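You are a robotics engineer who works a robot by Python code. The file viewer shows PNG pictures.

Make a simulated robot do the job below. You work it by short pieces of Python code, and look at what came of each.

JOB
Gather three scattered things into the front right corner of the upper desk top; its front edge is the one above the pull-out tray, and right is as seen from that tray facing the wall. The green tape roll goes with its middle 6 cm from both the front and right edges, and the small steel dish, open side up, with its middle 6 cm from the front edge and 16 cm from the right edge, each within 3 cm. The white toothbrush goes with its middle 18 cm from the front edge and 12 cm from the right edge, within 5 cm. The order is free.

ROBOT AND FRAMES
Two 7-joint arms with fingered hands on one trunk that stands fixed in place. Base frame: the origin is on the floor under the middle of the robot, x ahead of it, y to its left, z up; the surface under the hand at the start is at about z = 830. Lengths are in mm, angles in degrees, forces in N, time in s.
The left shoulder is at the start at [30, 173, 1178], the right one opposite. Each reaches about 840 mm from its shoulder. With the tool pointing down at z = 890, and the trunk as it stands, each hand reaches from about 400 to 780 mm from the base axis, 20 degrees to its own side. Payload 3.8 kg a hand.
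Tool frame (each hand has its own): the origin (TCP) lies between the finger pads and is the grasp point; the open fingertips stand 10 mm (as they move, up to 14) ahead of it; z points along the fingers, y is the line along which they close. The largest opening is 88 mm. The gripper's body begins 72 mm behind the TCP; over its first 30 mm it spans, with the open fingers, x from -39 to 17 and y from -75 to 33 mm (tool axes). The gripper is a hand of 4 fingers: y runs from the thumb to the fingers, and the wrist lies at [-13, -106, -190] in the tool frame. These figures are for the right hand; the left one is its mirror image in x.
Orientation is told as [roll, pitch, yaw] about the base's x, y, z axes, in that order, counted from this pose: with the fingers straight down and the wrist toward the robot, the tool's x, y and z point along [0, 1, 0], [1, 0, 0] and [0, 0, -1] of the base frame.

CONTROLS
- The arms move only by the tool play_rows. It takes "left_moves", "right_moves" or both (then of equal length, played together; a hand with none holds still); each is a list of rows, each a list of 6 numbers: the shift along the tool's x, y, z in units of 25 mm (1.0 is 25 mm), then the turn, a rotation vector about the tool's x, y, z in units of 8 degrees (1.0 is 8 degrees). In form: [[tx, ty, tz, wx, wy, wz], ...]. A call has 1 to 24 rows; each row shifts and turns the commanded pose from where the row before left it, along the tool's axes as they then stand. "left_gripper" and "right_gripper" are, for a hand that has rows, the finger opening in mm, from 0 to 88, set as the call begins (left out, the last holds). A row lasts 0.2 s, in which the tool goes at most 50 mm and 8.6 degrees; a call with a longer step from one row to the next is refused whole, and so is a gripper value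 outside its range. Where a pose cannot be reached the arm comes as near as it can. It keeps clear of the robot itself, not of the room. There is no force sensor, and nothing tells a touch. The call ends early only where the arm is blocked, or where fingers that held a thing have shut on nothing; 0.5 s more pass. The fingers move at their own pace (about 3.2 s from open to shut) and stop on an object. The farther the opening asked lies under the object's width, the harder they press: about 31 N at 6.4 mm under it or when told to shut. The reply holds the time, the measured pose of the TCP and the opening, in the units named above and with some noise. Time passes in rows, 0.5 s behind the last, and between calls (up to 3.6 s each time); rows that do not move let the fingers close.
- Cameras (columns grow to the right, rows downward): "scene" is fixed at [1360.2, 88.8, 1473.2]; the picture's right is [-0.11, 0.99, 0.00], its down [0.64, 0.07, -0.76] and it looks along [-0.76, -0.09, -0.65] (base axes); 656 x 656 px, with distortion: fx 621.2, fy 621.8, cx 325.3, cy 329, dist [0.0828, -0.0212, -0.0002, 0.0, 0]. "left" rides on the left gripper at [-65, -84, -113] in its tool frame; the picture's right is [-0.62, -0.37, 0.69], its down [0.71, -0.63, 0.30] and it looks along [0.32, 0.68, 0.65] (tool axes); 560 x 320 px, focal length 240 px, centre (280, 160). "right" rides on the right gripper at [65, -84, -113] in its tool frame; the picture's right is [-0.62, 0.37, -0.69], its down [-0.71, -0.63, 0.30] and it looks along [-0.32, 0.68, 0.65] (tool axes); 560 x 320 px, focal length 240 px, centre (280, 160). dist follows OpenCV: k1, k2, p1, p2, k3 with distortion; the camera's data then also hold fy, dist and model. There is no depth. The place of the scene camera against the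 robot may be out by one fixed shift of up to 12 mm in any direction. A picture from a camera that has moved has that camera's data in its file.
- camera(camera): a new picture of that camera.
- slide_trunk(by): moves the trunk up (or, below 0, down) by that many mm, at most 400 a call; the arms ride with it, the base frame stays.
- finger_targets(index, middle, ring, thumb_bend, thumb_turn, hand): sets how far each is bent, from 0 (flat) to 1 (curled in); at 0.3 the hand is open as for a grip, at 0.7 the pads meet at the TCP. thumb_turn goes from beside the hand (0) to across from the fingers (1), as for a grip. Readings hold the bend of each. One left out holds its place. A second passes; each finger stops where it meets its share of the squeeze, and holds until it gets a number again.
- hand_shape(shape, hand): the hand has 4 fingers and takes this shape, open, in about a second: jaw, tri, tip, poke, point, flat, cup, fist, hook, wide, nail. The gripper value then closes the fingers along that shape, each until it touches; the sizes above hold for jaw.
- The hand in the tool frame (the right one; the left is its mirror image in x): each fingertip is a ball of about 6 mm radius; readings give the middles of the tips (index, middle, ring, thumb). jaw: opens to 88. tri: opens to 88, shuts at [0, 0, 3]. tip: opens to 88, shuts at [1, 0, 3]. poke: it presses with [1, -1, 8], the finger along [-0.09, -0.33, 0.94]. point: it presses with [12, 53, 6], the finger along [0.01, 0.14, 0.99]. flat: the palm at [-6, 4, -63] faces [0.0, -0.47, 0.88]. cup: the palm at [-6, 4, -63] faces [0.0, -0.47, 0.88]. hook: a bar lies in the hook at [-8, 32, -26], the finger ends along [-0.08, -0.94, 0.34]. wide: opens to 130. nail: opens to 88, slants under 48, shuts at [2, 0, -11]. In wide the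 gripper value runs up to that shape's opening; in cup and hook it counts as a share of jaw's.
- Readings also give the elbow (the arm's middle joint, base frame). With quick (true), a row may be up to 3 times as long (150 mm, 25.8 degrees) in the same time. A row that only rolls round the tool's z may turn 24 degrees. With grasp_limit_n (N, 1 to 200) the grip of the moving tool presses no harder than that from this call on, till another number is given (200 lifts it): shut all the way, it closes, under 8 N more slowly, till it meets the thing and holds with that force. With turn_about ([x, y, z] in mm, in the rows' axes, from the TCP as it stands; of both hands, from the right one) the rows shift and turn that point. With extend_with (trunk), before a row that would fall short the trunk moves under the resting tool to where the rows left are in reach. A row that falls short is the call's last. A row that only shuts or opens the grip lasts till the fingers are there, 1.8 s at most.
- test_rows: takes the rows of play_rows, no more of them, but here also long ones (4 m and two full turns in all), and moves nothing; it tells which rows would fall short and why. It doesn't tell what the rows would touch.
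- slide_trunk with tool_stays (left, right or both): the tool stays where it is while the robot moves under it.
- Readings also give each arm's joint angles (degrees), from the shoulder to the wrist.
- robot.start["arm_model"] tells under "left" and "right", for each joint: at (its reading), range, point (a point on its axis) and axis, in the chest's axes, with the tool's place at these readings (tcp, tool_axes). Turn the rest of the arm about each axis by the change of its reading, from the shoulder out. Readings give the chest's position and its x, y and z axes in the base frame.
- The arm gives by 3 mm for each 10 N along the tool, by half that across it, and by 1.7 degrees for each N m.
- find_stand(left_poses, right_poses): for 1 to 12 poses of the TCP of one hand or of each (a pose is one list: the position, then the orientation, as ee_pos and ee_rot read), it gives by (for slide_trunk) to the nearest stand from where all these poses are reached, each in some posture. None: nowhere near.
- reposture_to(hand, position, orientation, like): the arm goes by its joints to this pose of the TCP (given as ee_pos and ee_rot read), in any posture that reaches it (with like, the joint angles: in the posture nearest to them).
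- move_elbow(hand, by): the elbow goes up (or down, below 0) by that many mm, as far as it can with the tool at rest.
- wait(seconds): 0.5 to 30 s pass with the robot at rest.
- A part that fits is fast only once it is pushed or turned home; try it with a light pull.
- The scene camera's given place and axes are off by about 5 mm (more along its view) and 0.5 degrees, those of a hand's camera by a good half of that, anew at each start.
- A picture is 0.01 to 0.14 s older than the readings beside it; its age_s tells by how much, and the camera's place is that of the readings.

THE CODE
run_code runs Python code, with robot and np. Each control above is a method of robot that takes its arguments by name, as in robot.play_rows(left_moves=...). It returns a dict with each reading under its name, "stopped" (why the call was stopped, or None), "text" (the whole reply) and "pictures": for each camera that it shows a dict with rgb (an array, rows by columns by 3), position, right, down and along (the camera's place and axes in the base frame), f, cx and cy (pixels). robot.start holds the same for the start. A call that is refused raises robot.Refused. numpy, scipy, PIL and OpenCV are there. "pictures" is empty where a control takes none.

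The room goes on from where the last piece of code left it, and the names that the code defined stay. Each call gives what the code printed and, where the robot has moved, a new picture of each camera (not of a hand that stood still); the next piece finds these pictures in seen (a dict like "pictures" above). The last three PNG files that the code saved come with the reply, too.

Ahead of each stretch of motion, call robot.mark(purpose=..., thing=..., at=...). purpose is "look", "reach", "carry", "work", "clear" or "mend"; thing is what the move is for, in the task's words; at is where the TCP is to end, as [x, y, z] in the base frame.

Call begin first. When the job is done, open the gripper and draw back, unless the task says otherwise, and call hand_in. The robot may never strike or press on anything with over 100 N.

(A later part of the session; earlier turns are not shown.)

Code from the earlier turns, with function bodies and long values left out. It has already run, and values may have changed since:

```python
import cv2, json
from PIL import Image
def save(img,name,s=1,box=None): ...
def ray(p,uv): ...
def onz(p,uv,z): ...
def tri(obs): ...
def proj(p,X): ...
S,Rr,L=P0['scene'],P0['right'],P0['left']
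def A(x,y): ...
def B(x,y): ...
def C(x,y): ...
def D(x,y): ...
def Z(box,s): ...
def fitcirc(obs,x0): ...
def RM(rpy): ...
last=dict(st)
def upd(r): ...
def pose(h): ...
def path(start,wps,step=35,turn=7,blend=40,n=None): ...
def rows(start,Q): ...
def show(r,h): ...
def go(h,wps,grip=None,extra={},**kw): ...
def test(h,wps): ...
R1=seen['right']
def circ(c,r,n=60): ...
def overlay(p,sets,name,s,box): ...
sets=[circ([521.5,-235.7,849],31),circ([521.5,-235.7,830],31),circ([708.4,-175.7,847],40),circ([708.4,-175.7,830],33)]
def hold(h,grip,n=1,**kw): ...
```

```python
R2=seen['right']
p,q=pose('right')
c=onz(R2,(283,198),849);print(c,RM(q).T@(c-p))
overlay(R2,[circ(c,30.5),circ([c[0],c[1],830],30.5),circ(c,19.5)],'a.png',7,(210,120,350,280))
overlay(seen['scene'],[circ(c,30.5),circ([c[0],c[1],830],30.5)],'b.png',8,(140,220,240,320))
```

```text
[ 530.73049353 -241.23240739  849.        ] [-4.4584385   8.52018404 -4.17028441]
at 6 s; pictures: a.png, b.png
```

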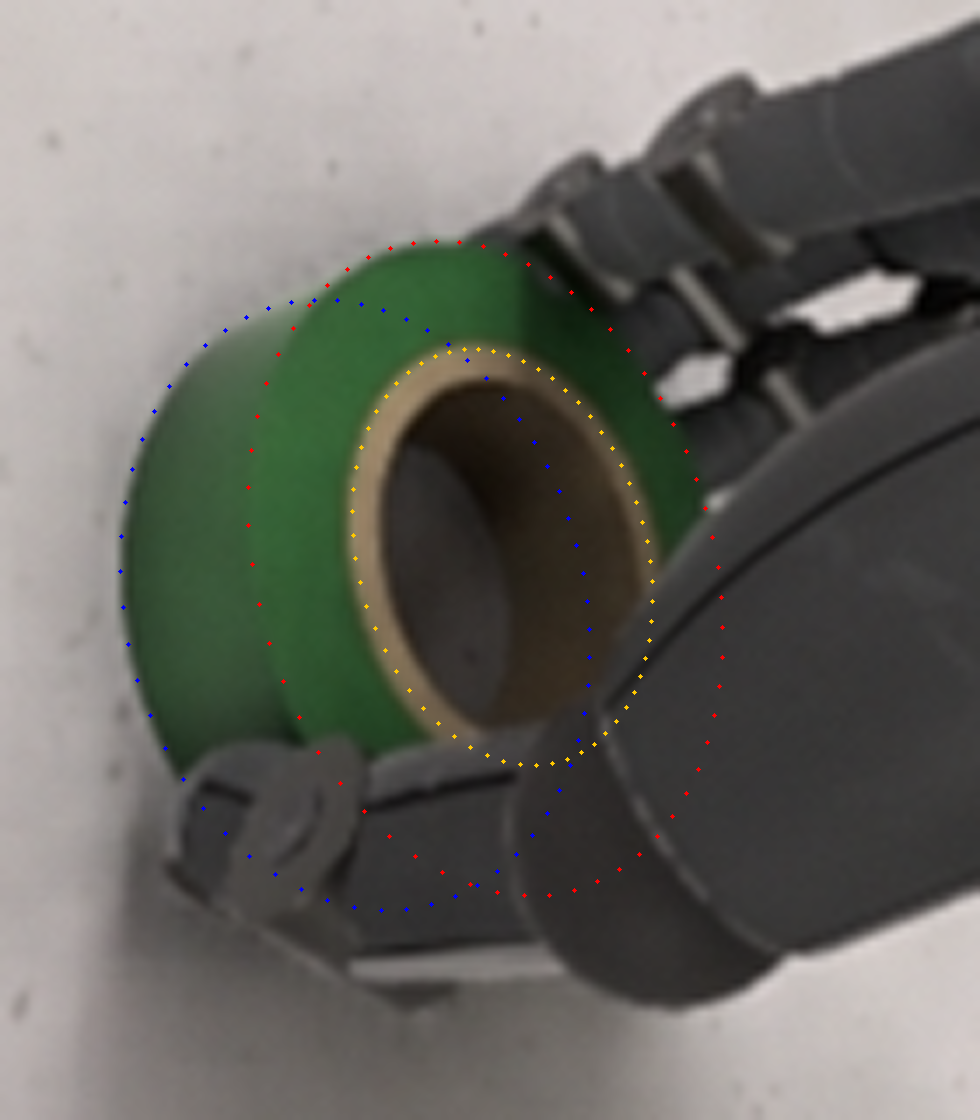

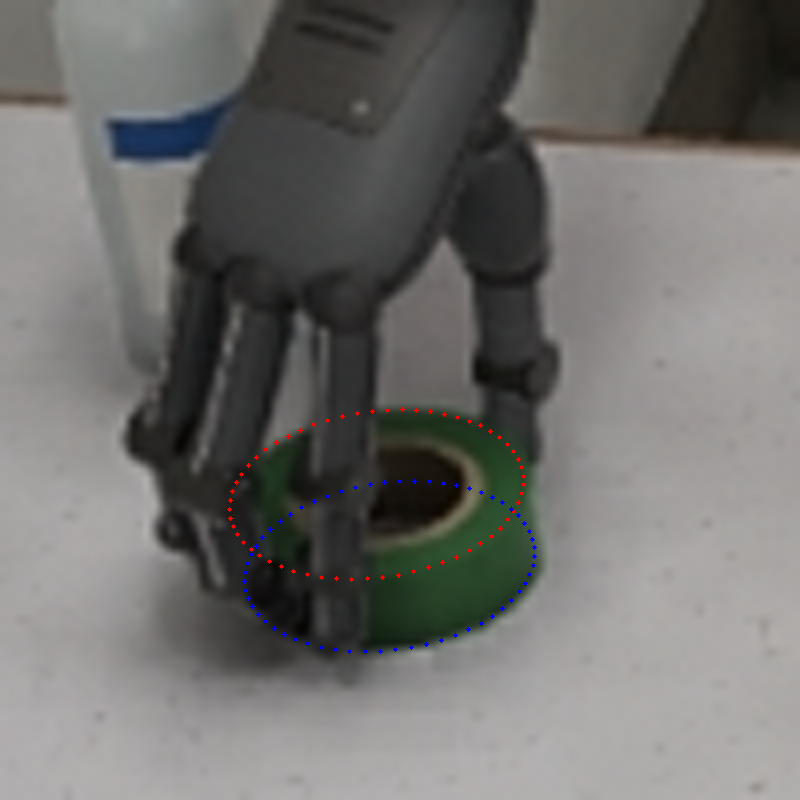

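```python
robot.mark(purpose='carry',thing='green tape roll',at=[410,12,845])
r=go('right',[([524,-232,895],[0,0,-20]),([410,12,895],[0,0,20]),([410,12,845],[0,0,20])],step=30,blend=40)
```

```text
stopped stopped in row 8 (right hand): the held thing left the tool; the commanded pose is now the measured one t 7.7 {'right_ee_pos': [469.4, -114.8, 894.9], 'right_ee_rot': [0.2, 0.1, -0.7], 'right_finger_gap': 31.1, 'right_shape': 'jaw', 'right_bend': [0.44, 0.59, 0.53, 0.63, 1.0], 'right_fingertips': [[5.6, 35.4, 2.6], [-9.8, 17.2, 2.9], [-23.3, 24.6, -0.1], [-0.3, -14.8, 2.1]], 'right_joint angles': [12.9, 49.9, 16.7, 125.3, -142.2, 42.7, 128.3], 'right_elbow': [293.6, -283.3, 1333.0], "right joints allow a turn about the tool's z of": [200.0, -350.0], 'chest position': [0.3, 0.1, 1178.1]}
at 8 s; pictures: scene, right
```

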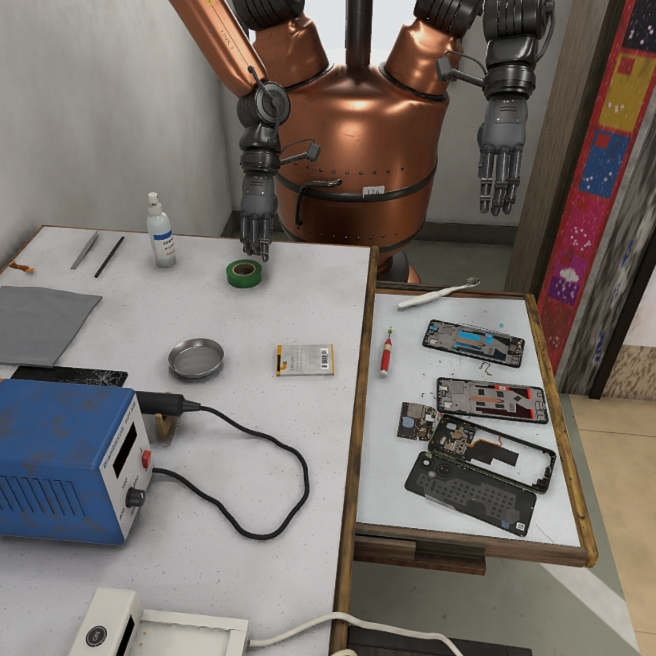

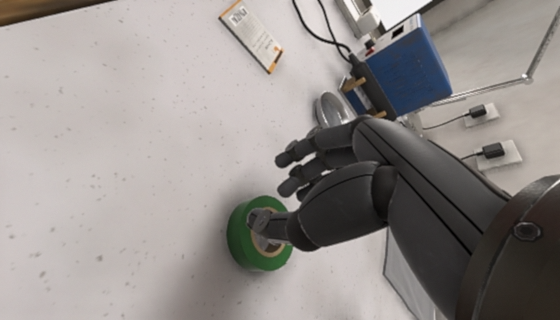

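```python
R3=seen['right'];S3=seen['scene']
def tips(p,q,T): return np.array(p)+np.array(T)@RM(q).T
T2=tips([524.3,-234.1,844.8],[0,-.2,-20.3],[[4.6,37.2,5.1],[-10.1,37.6,2.7],[-22.5,36.3,-0.1],[-0.3,-28.6,2.7]])
T1=tips([522.5,-231.3,899.4],[-.2,.3,-19.9],[[4.7,48.8,2.6],[-9.7,50.1,2.6],[-22.5,50.0,0.4],[0.6,-50.2,1.2]])
T3=tips(*pose('right'),last['right_fingertips'])
def gam(p,g=.6):
    q=dict(p);q['rgb']=(255*(p['rgb']/255.)**g).astype(np.uint8);return q
overlay(gam(R1),[T1],'t1.png',4,(205,110,365,300));overlay(gam(R2),[T2],'t2.png',4,(205,110,365,300));overlay(gam(R3),[T3],'t3.png',4,(205,110,365,300))
Image.fromarray(np.hstack([np.array(Image.open(f't{i}.png')) for i in(1,2,3)])).save('a.png')
c=onz(S3,(244,269),848.5);print(c)
sets=[circ(c,30.5),circ([c[0],c[1],830],30.5),circ(c,19.5),T3]
overlay(S3,sets,'b.png',9,(205,205,295,300));overlay(R3,sets,'c.png',7,(205,130,345,290))
```

```text
[ 483.82377355 -152.58853302  848.5       ]
at 8 s; pictures: a.png, b.png, c.png
```

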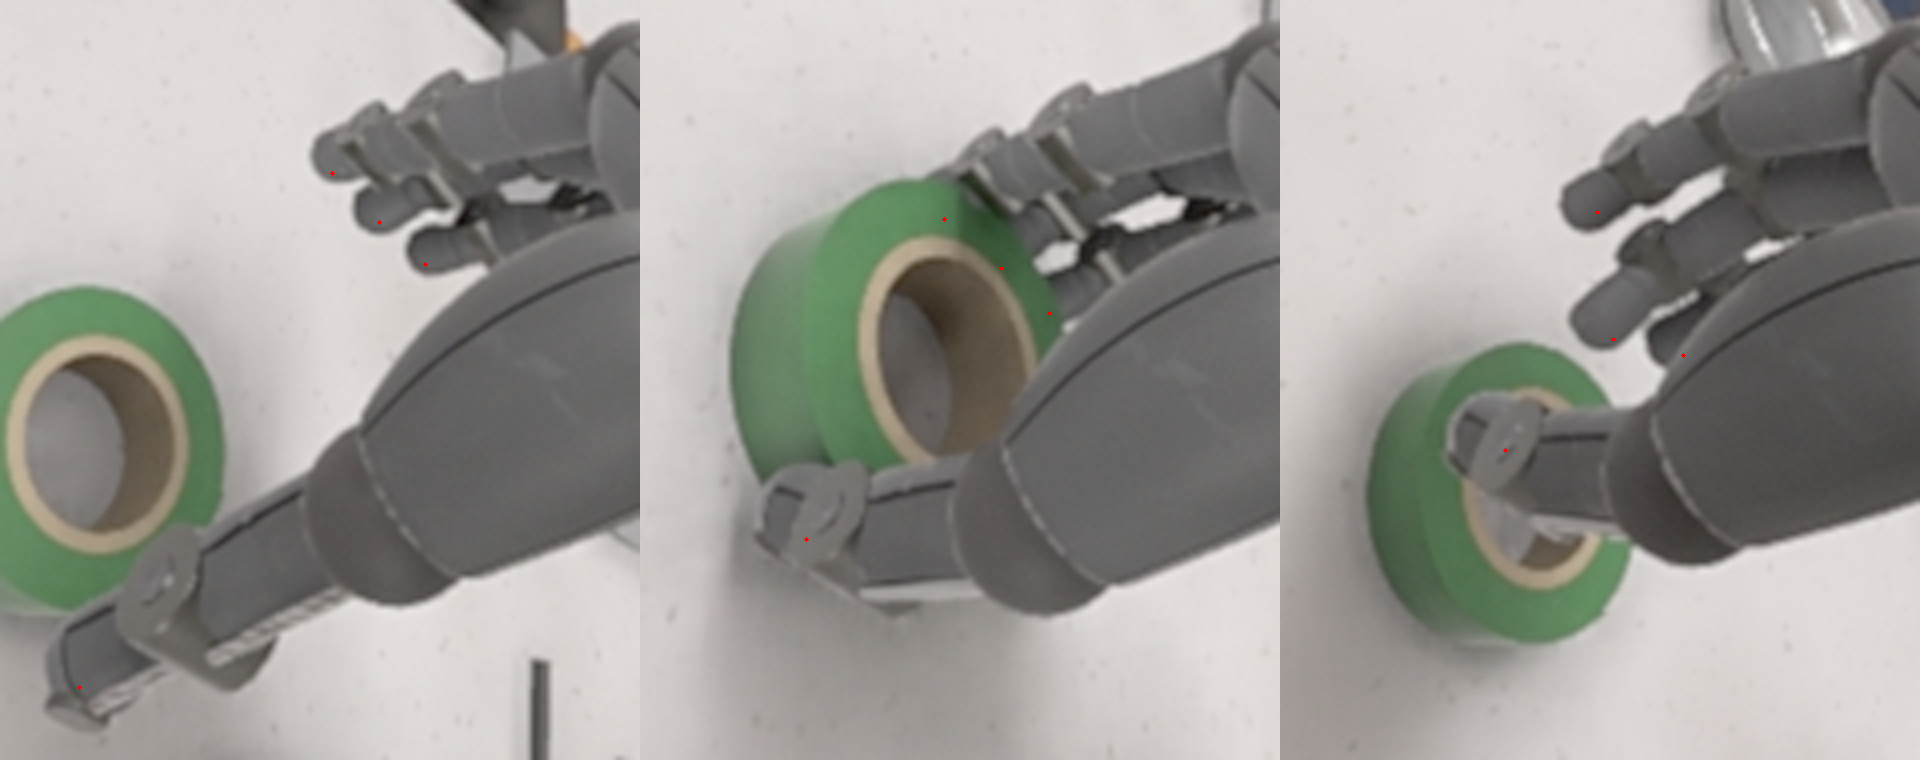

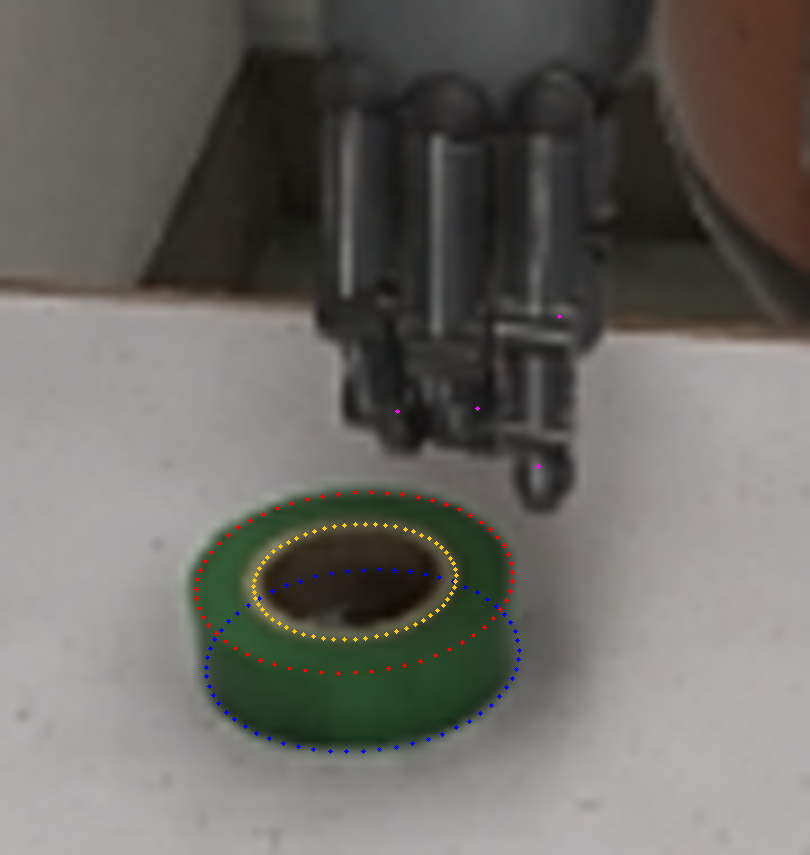

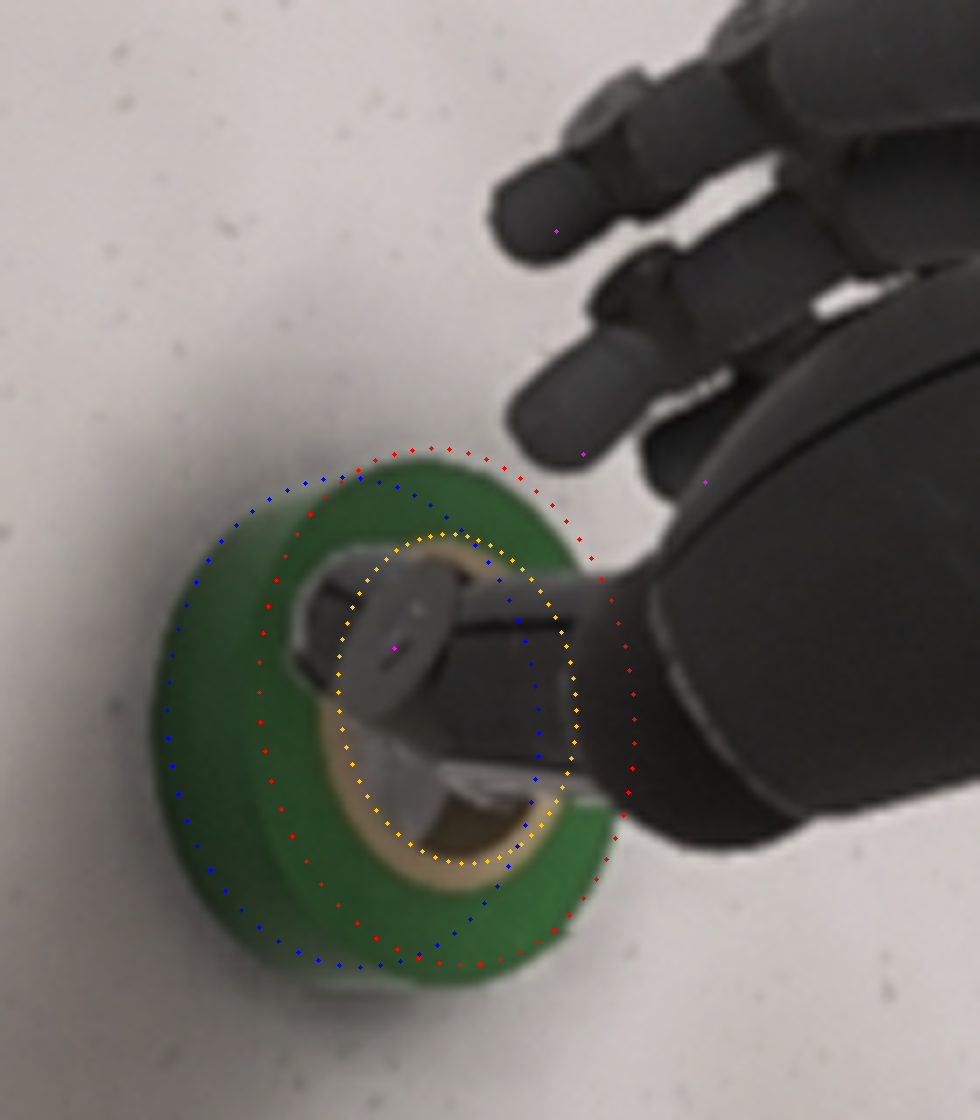

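```python
print(tri([(S3,(243.8,269)),(R3,(269,232))]))
cmd={'right':pose('right'),'left':pose('left')}
def go(h,wps,grip=None,extra={},**kw):
    s=cmd[h];a={h+'_moves':rows(s,path(s,wps,**kw))}
    if grip is not None:a[h+'_gripper']=grip
    r=upd(robot.play_rows(**a,**extra));show(r,h)
    cmd[h]=pose(h) if r['stopped'] else (np.array(wps[-1][0],float),np.array(wps[-1][1],float))
    return r
robot.mark(purpose='mend',thing='green tape roll',at=[481,-149,841])
r=go('right',[([481,-149,872],[0,0,0])],grip=82,n=9)
if r['right_finger_gap']>76:
    r=go('right',[([481,-149,841],[0,0,0])],step=20)
    R4=robot.camera(camera='right')['pictures']['right']
    r=hold('right',0,grasp_limit_n=20)
    save(gam(R4)['rgb'],'a.png',6,(190,110,365,300))
```

```text
(array([ 481.3, -153.6,  846.6]), [0.0, 0.0])
stopped None t 10.0 {'right_ee_pos': [478.8, -148.1, 872.9], 'right_ee_rot': [0.2, 0.2, -0.3], 'right_finger_gap': 80.1, 'right_shape': 'jaw', 'right_bend': [0.32, 0.33, 0.33, 0.35, 0.98], 'right_fingertips': [[4.5, 47.1, 2.9], [-9.0, 46.5, 2.5], [-23.6, 47.1, -0.5], [0.5, -47.2, 1.9]], 'right_joint angles': [18.5, 51.9, 15.6, 122.2, -148.6, 39.8, 127.5], 'right_elbow': [293.5, -304.3, 1312.8], "right joints allow a turn about the tool's z of": [200.0, -340.0], 'chest position': [0.3, 0.3, 1178.1]}
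stopped None t 11.4 {'right_ee_pos': [479.6, -149.5, 842.8], 'right_ee_rot': [0.2, 0.2, -0.3], 'right_finger_gap': 80.1, 'right_shape': 'jaw', 'right_bend': [0.32, 0.33, 0.33, 0.35, 0.98], 'right_fingertips': [[4.5, 47.1, 2.9], [-9.0, 46.5, 2.5], [-23.6, 47.1, -0.5], [0.5, -47.2, 1.9]], 'right_joint angles': [20.5, 57.3, 15.7, 119.6, -152.4, 42.0, 128.3], 'right_elbow': [307.6, -310.1, 1282.8], "right joints allow a turn about the tool's z of": [200.0, -340.0], 'chest position': [0.3, 0.3, 1178.1]}
stopped None t 13.3 {'right_ee_pos': [479.9, -149.6, 842.6], 'right_ee_rot': [0.2, 0.2, -0.3], 'right_finger_gap': 50.7, 'right_shape': 'jaw', 'right_bend': [0.45, 0.43, 0.47, 0.5, 0.99], 'right_fingertips': [[5.5, 32.6, 4.5], [-8.6, 35.0, 1.7], [-23.0, 31.0, 0.0], [1.3, -31.0, 2.4]], 'right_joint angles': [20.5, 57.3, 15.6, 119.5, -152.4, 41.9, 128.3], 'right_elbow': [307.6, -310.1, 1282.8], "right joints allow a turn about the tool's z of": [200.0, -340.0], 'chest position': [0.3, 0.3, 1178.1]}
at 13 s; pictures: scene, right, a.png
```

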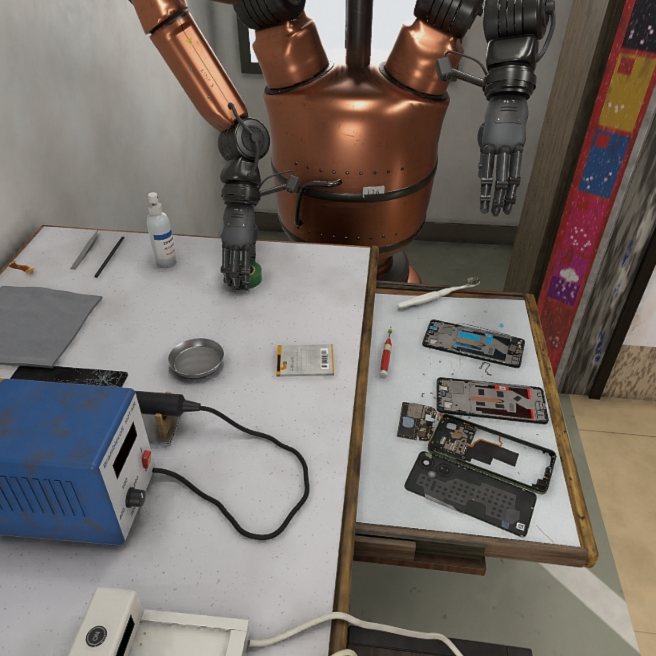

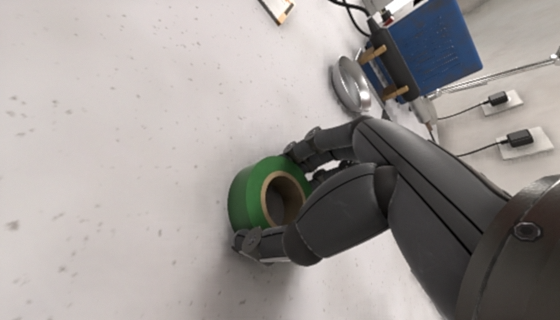

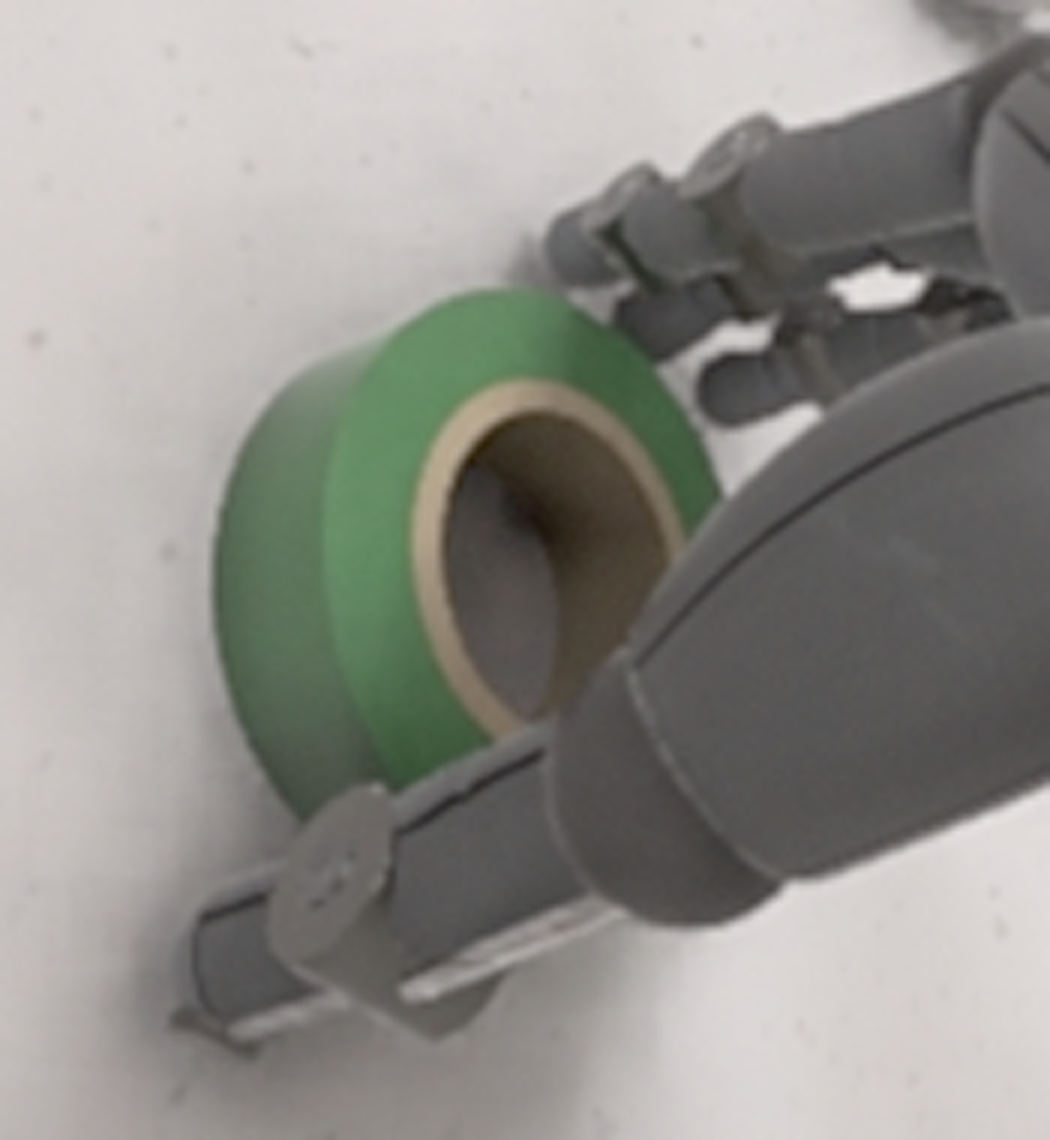

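```python
r=robot.camera(camera='right');print(r['text']);R5=r['pictures']['right']
p,q=pose('right')
T=tips(p,q,last['right_fingertips'])
for z in(846,848.5,851):
    c=onz(R5,(283,200),z);print(c,RM(q).T@(c-p))
c=onz(R5,(283,200),848.5)
sets=[circ(c,30.5),circ([c[0],c[1],829.5],30.5),circ(c,19.5),T]
overlay(gam(R5),sets,'a.png',7,(210,120,350,280))
overlay(gam(robot.camera(camera='scene')['pictures']['scene']),sets,'b.png',10,(200,225,290,305))
```

```text
taken
[ 484.89227259 -152.22502452  846.        ] [-2.58690421  4.99404998 -3.42650416]
[ 482.82155728 -150.61763123  848.5       ] [-0.98168362  2.90623284 -5.9136434 ]
[ 480.75084197 -149.01023793  851.        ] [ 0.62353697  0.8184157  -8.40078263]
at 13 s; pictures: a.png, b.png
```

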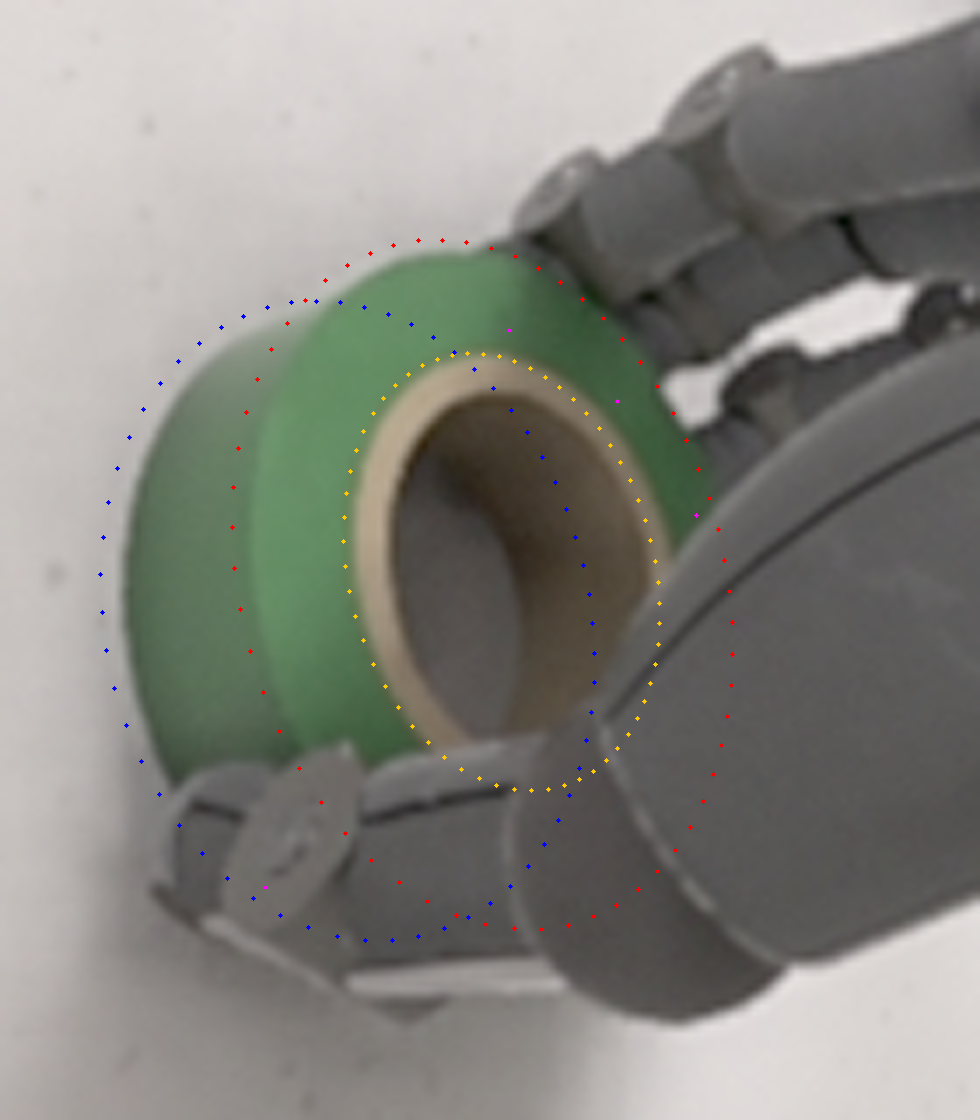

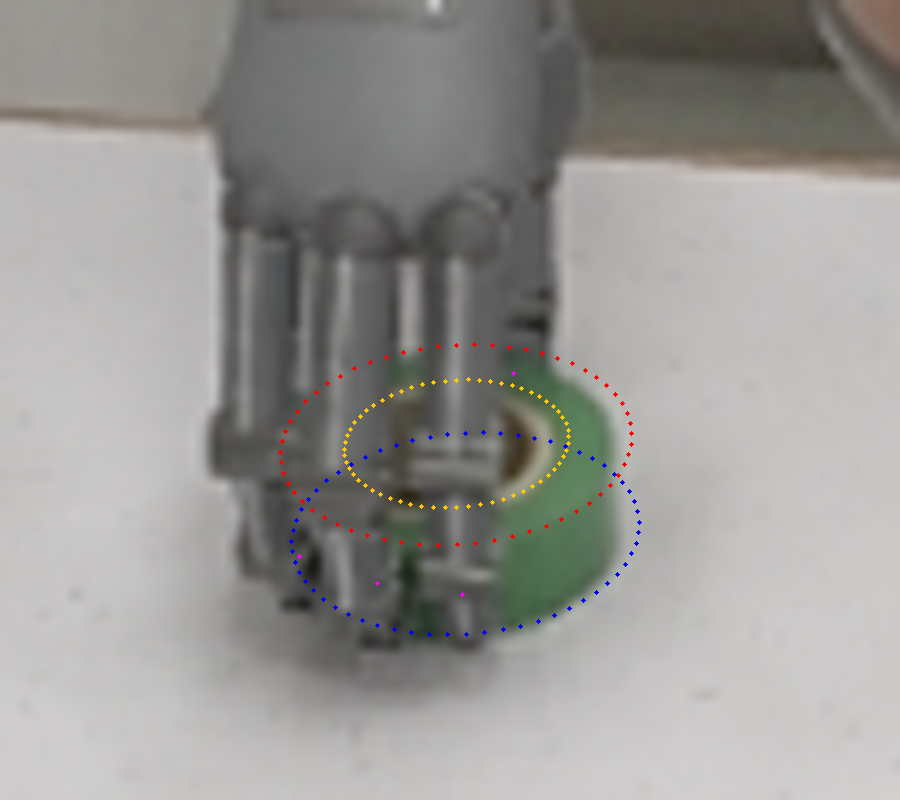

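```python
robot.mark(purpose='carry',thing='green tape roll',at=[411,11,842])
r=go('right',[([480,-147,857],[0,0,0])],step=10)
R6=robot.camera(camera='right')['pictures']['right']
def side(ps,box,s,name):
    Image.fromarray(np.hstack([cv2.resize(np.ascontiguousarray(gam(p)['rgb'][box[1]:box[3],box[0]:box[2]]),None,fx=s,fy=s,interpolation=cv2.INTER_CUBIC) for p in ps])).save(name)
side([R5,R6],(210,120,350,280),5,'a.png')
```

```text
stopped None t 14.6 {'right_ee_pos': [479.5, -148.8, 857.5], 'right_ee_rot': [0.2, 0.2, -0.3], 'right_finger_gap': 49.3, 'right_shape': 'jaw', 'right_bend': [0.46, 0.44, 0.47, 0.5, 0.99], 'right_fingertips': [[4.9, 32.1, 2.8], [-8.6, 35.0, 1.7], [-23.0, 31.0, 0.0], [1.3, -31.0, 2.4]], 'right_joint angles': [18.9, 54.6, 15.1, 120.9, -150.7, 40.8, 128.7], 'right_elbow': [301.6, -305.2, 1297.5], "right joints allow a turn about the tool's z of": [200.0, -340.0], 'chest position': [1.5, -0.2, 1179.0]}
at 15 s; pictures: scene, right, a.png
```

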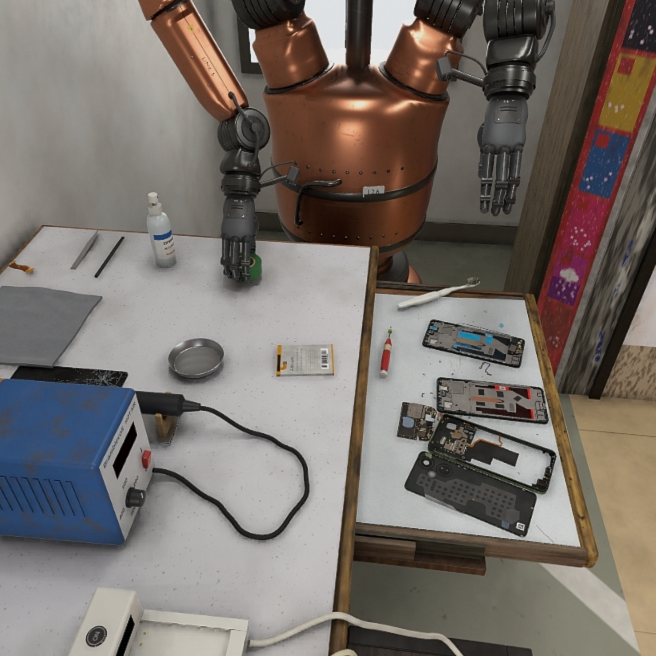

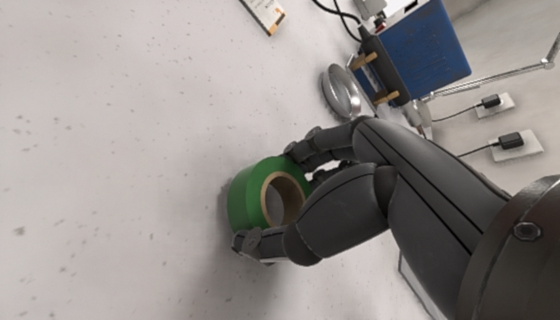

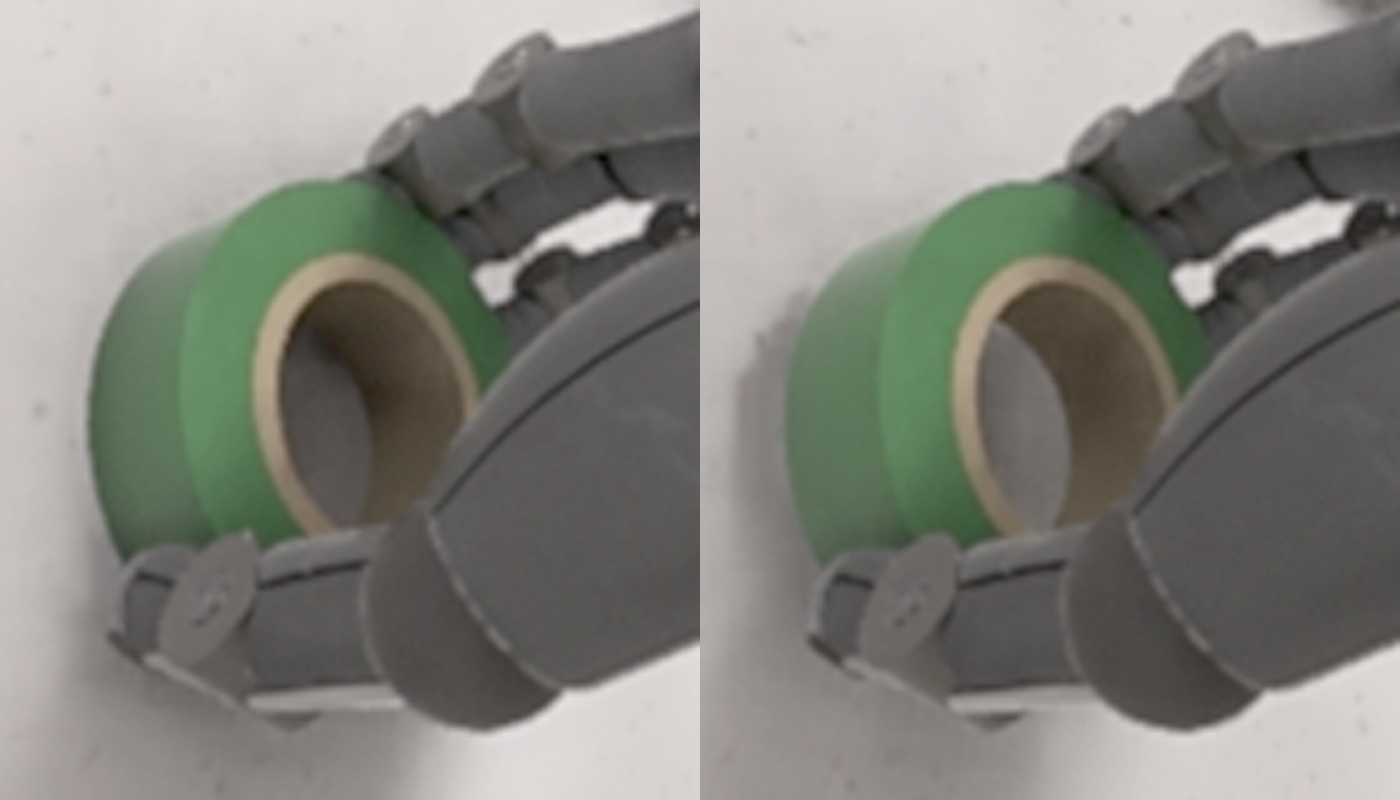

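```python
robot.mark(purpose='carry',thing='green tape roll',at=[411,11,841])
r=go('right',[([411,11,858],[0,0,15]),([411,11,841],[0,0,15])],step=25,blend=20,n=12)
R7=robot.camera(camera='right')['pictures']['right']
side([R6,R7],(210,120,350,280),5,'a.png')
```

```text
stopped None t 17.5 {'right_ee_pos': [409.3, 12.2, 841.7], 'right_ee_rot': [0.1, 0.2, 14.8], 'right_finger_gap': 48.9, 'right_shape': 'jaw', 'right_bend': [0.46, 0.44, 0.47, 0.52, 1.0], 'right_fingertips': [[4.9, 32.1, 2.8], [-8.6, 35.0, 1.7], [-23.0, 31.0, 0.0], [0.0, -32.2, 3.5]], 'right_joint angles': [3.2, 66.7, 20.1, 125.5, -148.4, 54.0, 129.2], 'right_elbow': [342.4, -208.8, 1266.8], "right joints allow a turn about the tool's z of": [90.0, -260.0], 'chest position': [0.3, 0.4, 1177.1]}
at 17 s; pictures: scene, right, a.png
```

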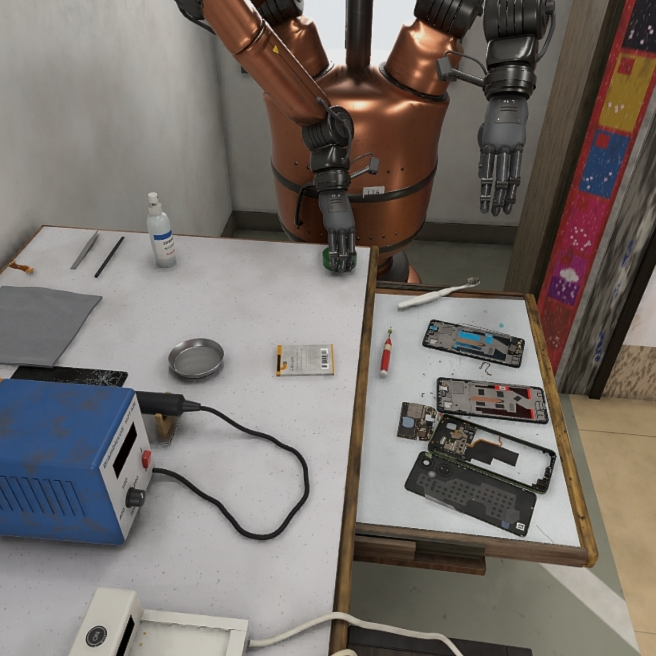

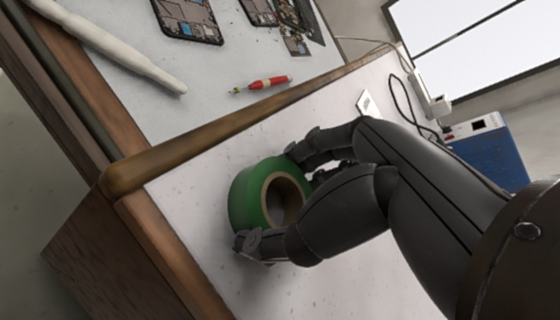

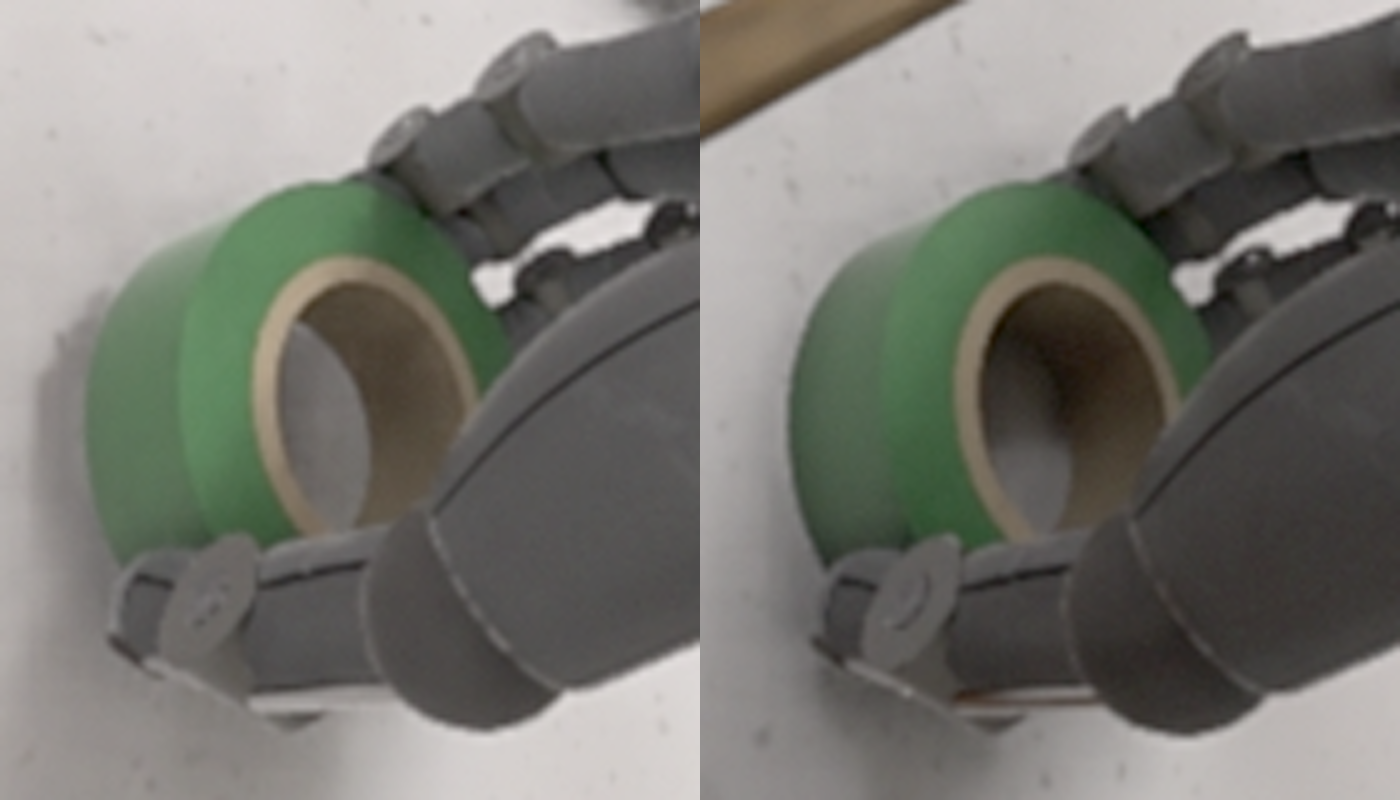

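```python
robot.mark(purpose='clear',thing='green tape roll',at=[411,11,890])
r=upd(robot.hand_shape(shape='wide',hand='right'));show(r,'right')
R8=robot.camera(camera='right')['pictures']['right']
robot.mark(purpose='reach',thing='small steel dish',at=[708,-172,840])
r=go('right',[([413,9,900],[0,0,15]),([690,-162,905],[0,0,12]),([708,-172,878],[0,0,12])],grip=102,blend=40)
save(R8['rgb'],'a.png',3)
```

```text
stopped None t 18.4 {'right_ee_pos': [409.5, 12.2, 841.3], 'right_ee_rot': [0.1, 0.2, 14.8], 'right_finger_gap': 126.3, 'right_shape': 'wide', 'right_bend': [0.17, 0.17, 0.16, 0.0, 1.0], 'right_fingertips': [[4.6, 67.3, -9.6], [-9.3, 69.0, -10.3], [-22.8, 66.8, -11.9], [-0.1, -69.3, -10.0]], 'right_joint angles': [3.2, 66.8, 20.1, 125.4, -148.4, 54.0, 129.2], 'right_elbow': [342.4, -208.8, 1266.8], 'chest position': [0.4, 0.3, 1177.1]}
stopped None t 22.0 {'right_ee_pos': [706.6, -171.9, 879.3], 'right_ee_rot': [-0.1, 0.1, 12.0], 'right_finger_gap': 102.5, 'right_shape': 'wide', 'right_bend': [0.26, 0.26, 0.24, 0.06, 0.98], 'right_fingertips': [[4.8, 56.1, -2.2], [-9.2, 56.5, 0.4], [-23.2, 58.1, -4.3], [-0.1, -57.1, -2.5]], 'right_joint angles': [-9.2, 78.9, -39.1, 53.3, -117.7, -24.3, 121.9], 'right_elbow': [353.2, -156.9, 1220.7], "right joints allow a turn about the tool's z of": [30.0, -30.0], 'chest position': [0.3, 0.3, 1176.9]}
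at 22 s; pictures: scene, right, a.png
```

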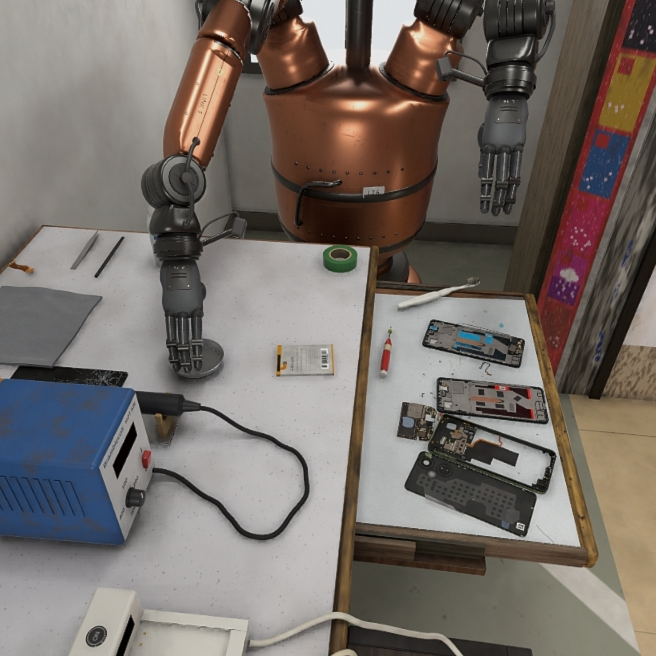

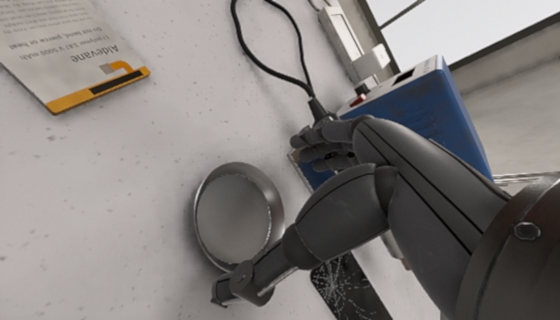

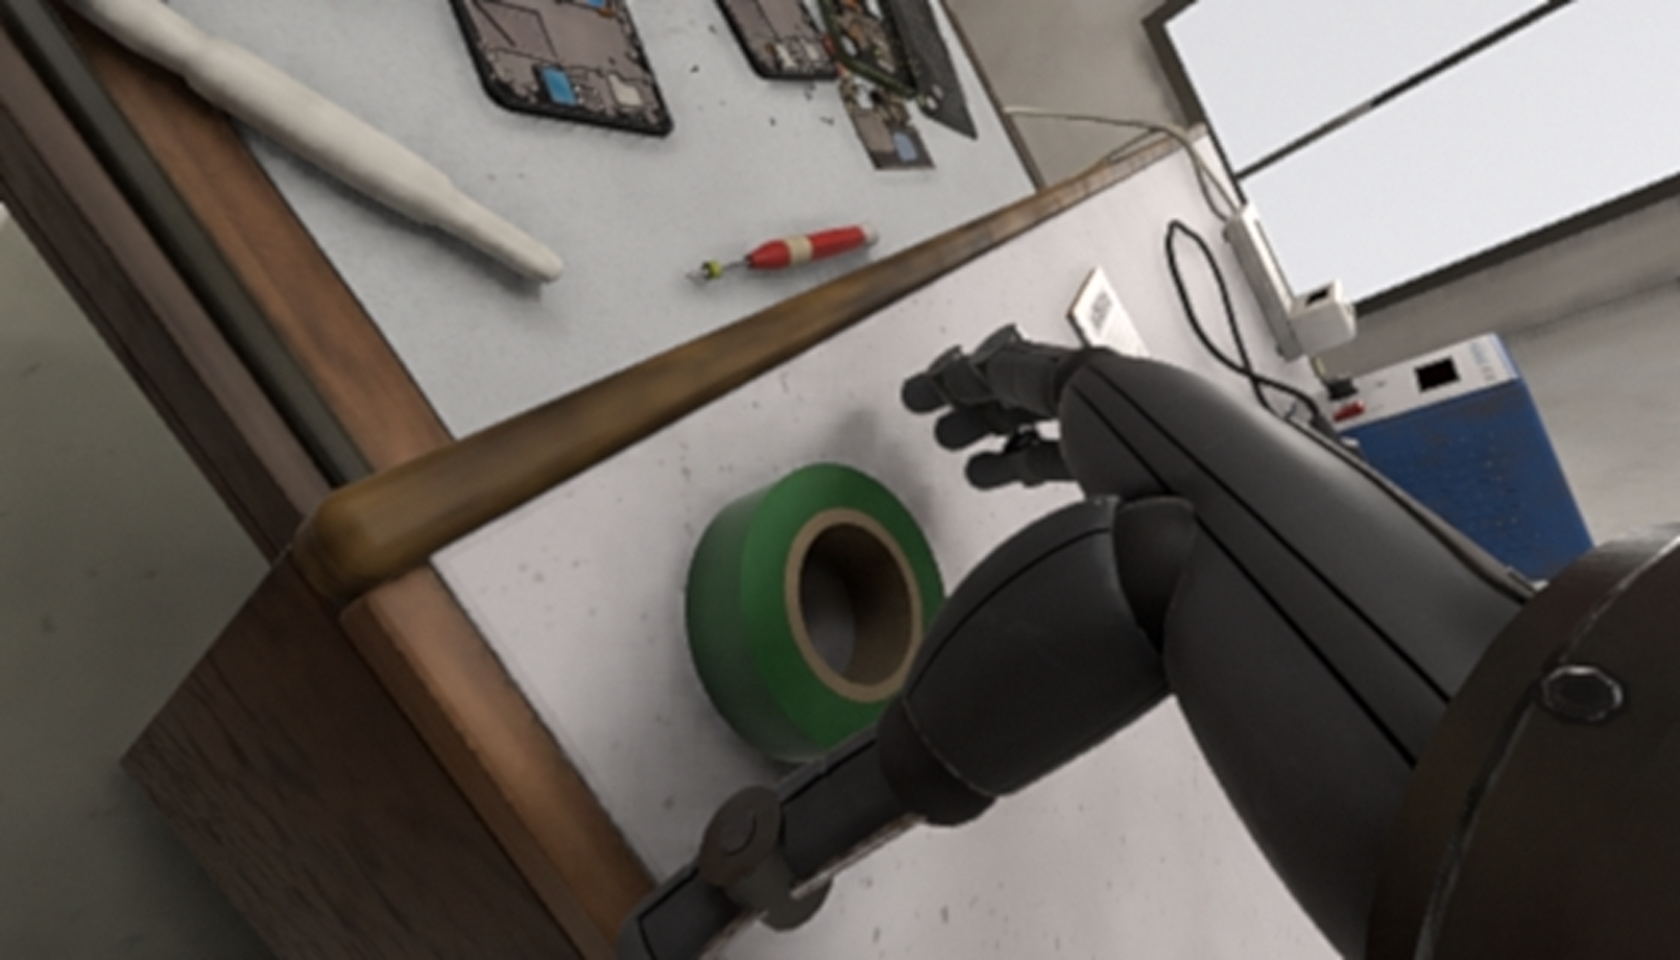

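```python
R9=robot.camera(camera='right')['pictures']['right'];S9=seen['scene']
def ortho(p,z,xr,yr,res=.5):
    xs=np.arange(xr[1],xr[0],-res);ys=np.arange(yr[1],yr[0],-res)
    X,Y=np.meshgrid(xs,ys,indexing='ij')
    uv=proj(p,np.c_[X.ravel(),Y.ravel(),np.full(X.size,z)]).reshape(*X.shape,2).astype(np.float32)
    return cv2.remap(np.ascontiguousarray(p['rgb']),uv[...,0],uv[...,1],cv2.INTER_CUBIC)
print('tape',tri([(S9,(340,254)),(R8,(284.5,201))]))
print('batt3',tri([(Rr,C(440,217)),(R9,(55,113))]),tri([(S,A(833,525)),(R9,(55,113))]))
print('batt4',tri([(Rr,C(482,176)),(R9,(151,73))]),tri([(S,A(829,617)),(R9,(151,73))]))
overlay(gam(R9),[circ([709,-175.7,846],40),circ([709,-175.7,829],33)],'a.png',8,(175,145,305,290))
overlay(gam(R1),[circ([709,-175.7,846],40),circ([709,-175.7,829],33)],'b.png',10,(180,0,270,80))
```

```text
tape (array([415.1,   9.5, 846.7]), [0.1, 0.1])
batt3 (array([657.1, -64. , 832.9]), [0.8, 0.8]) (array([656.5, -64.8, 833.2]), [0.1, 0.1])
batt4 (array([723.2, -53.7, 829.7]), [0.5, 0.5]) (array([721.4, -55.3, 831.7]), [0.3, 0.3])
at 22 s; pictures: a.png, b.png
```

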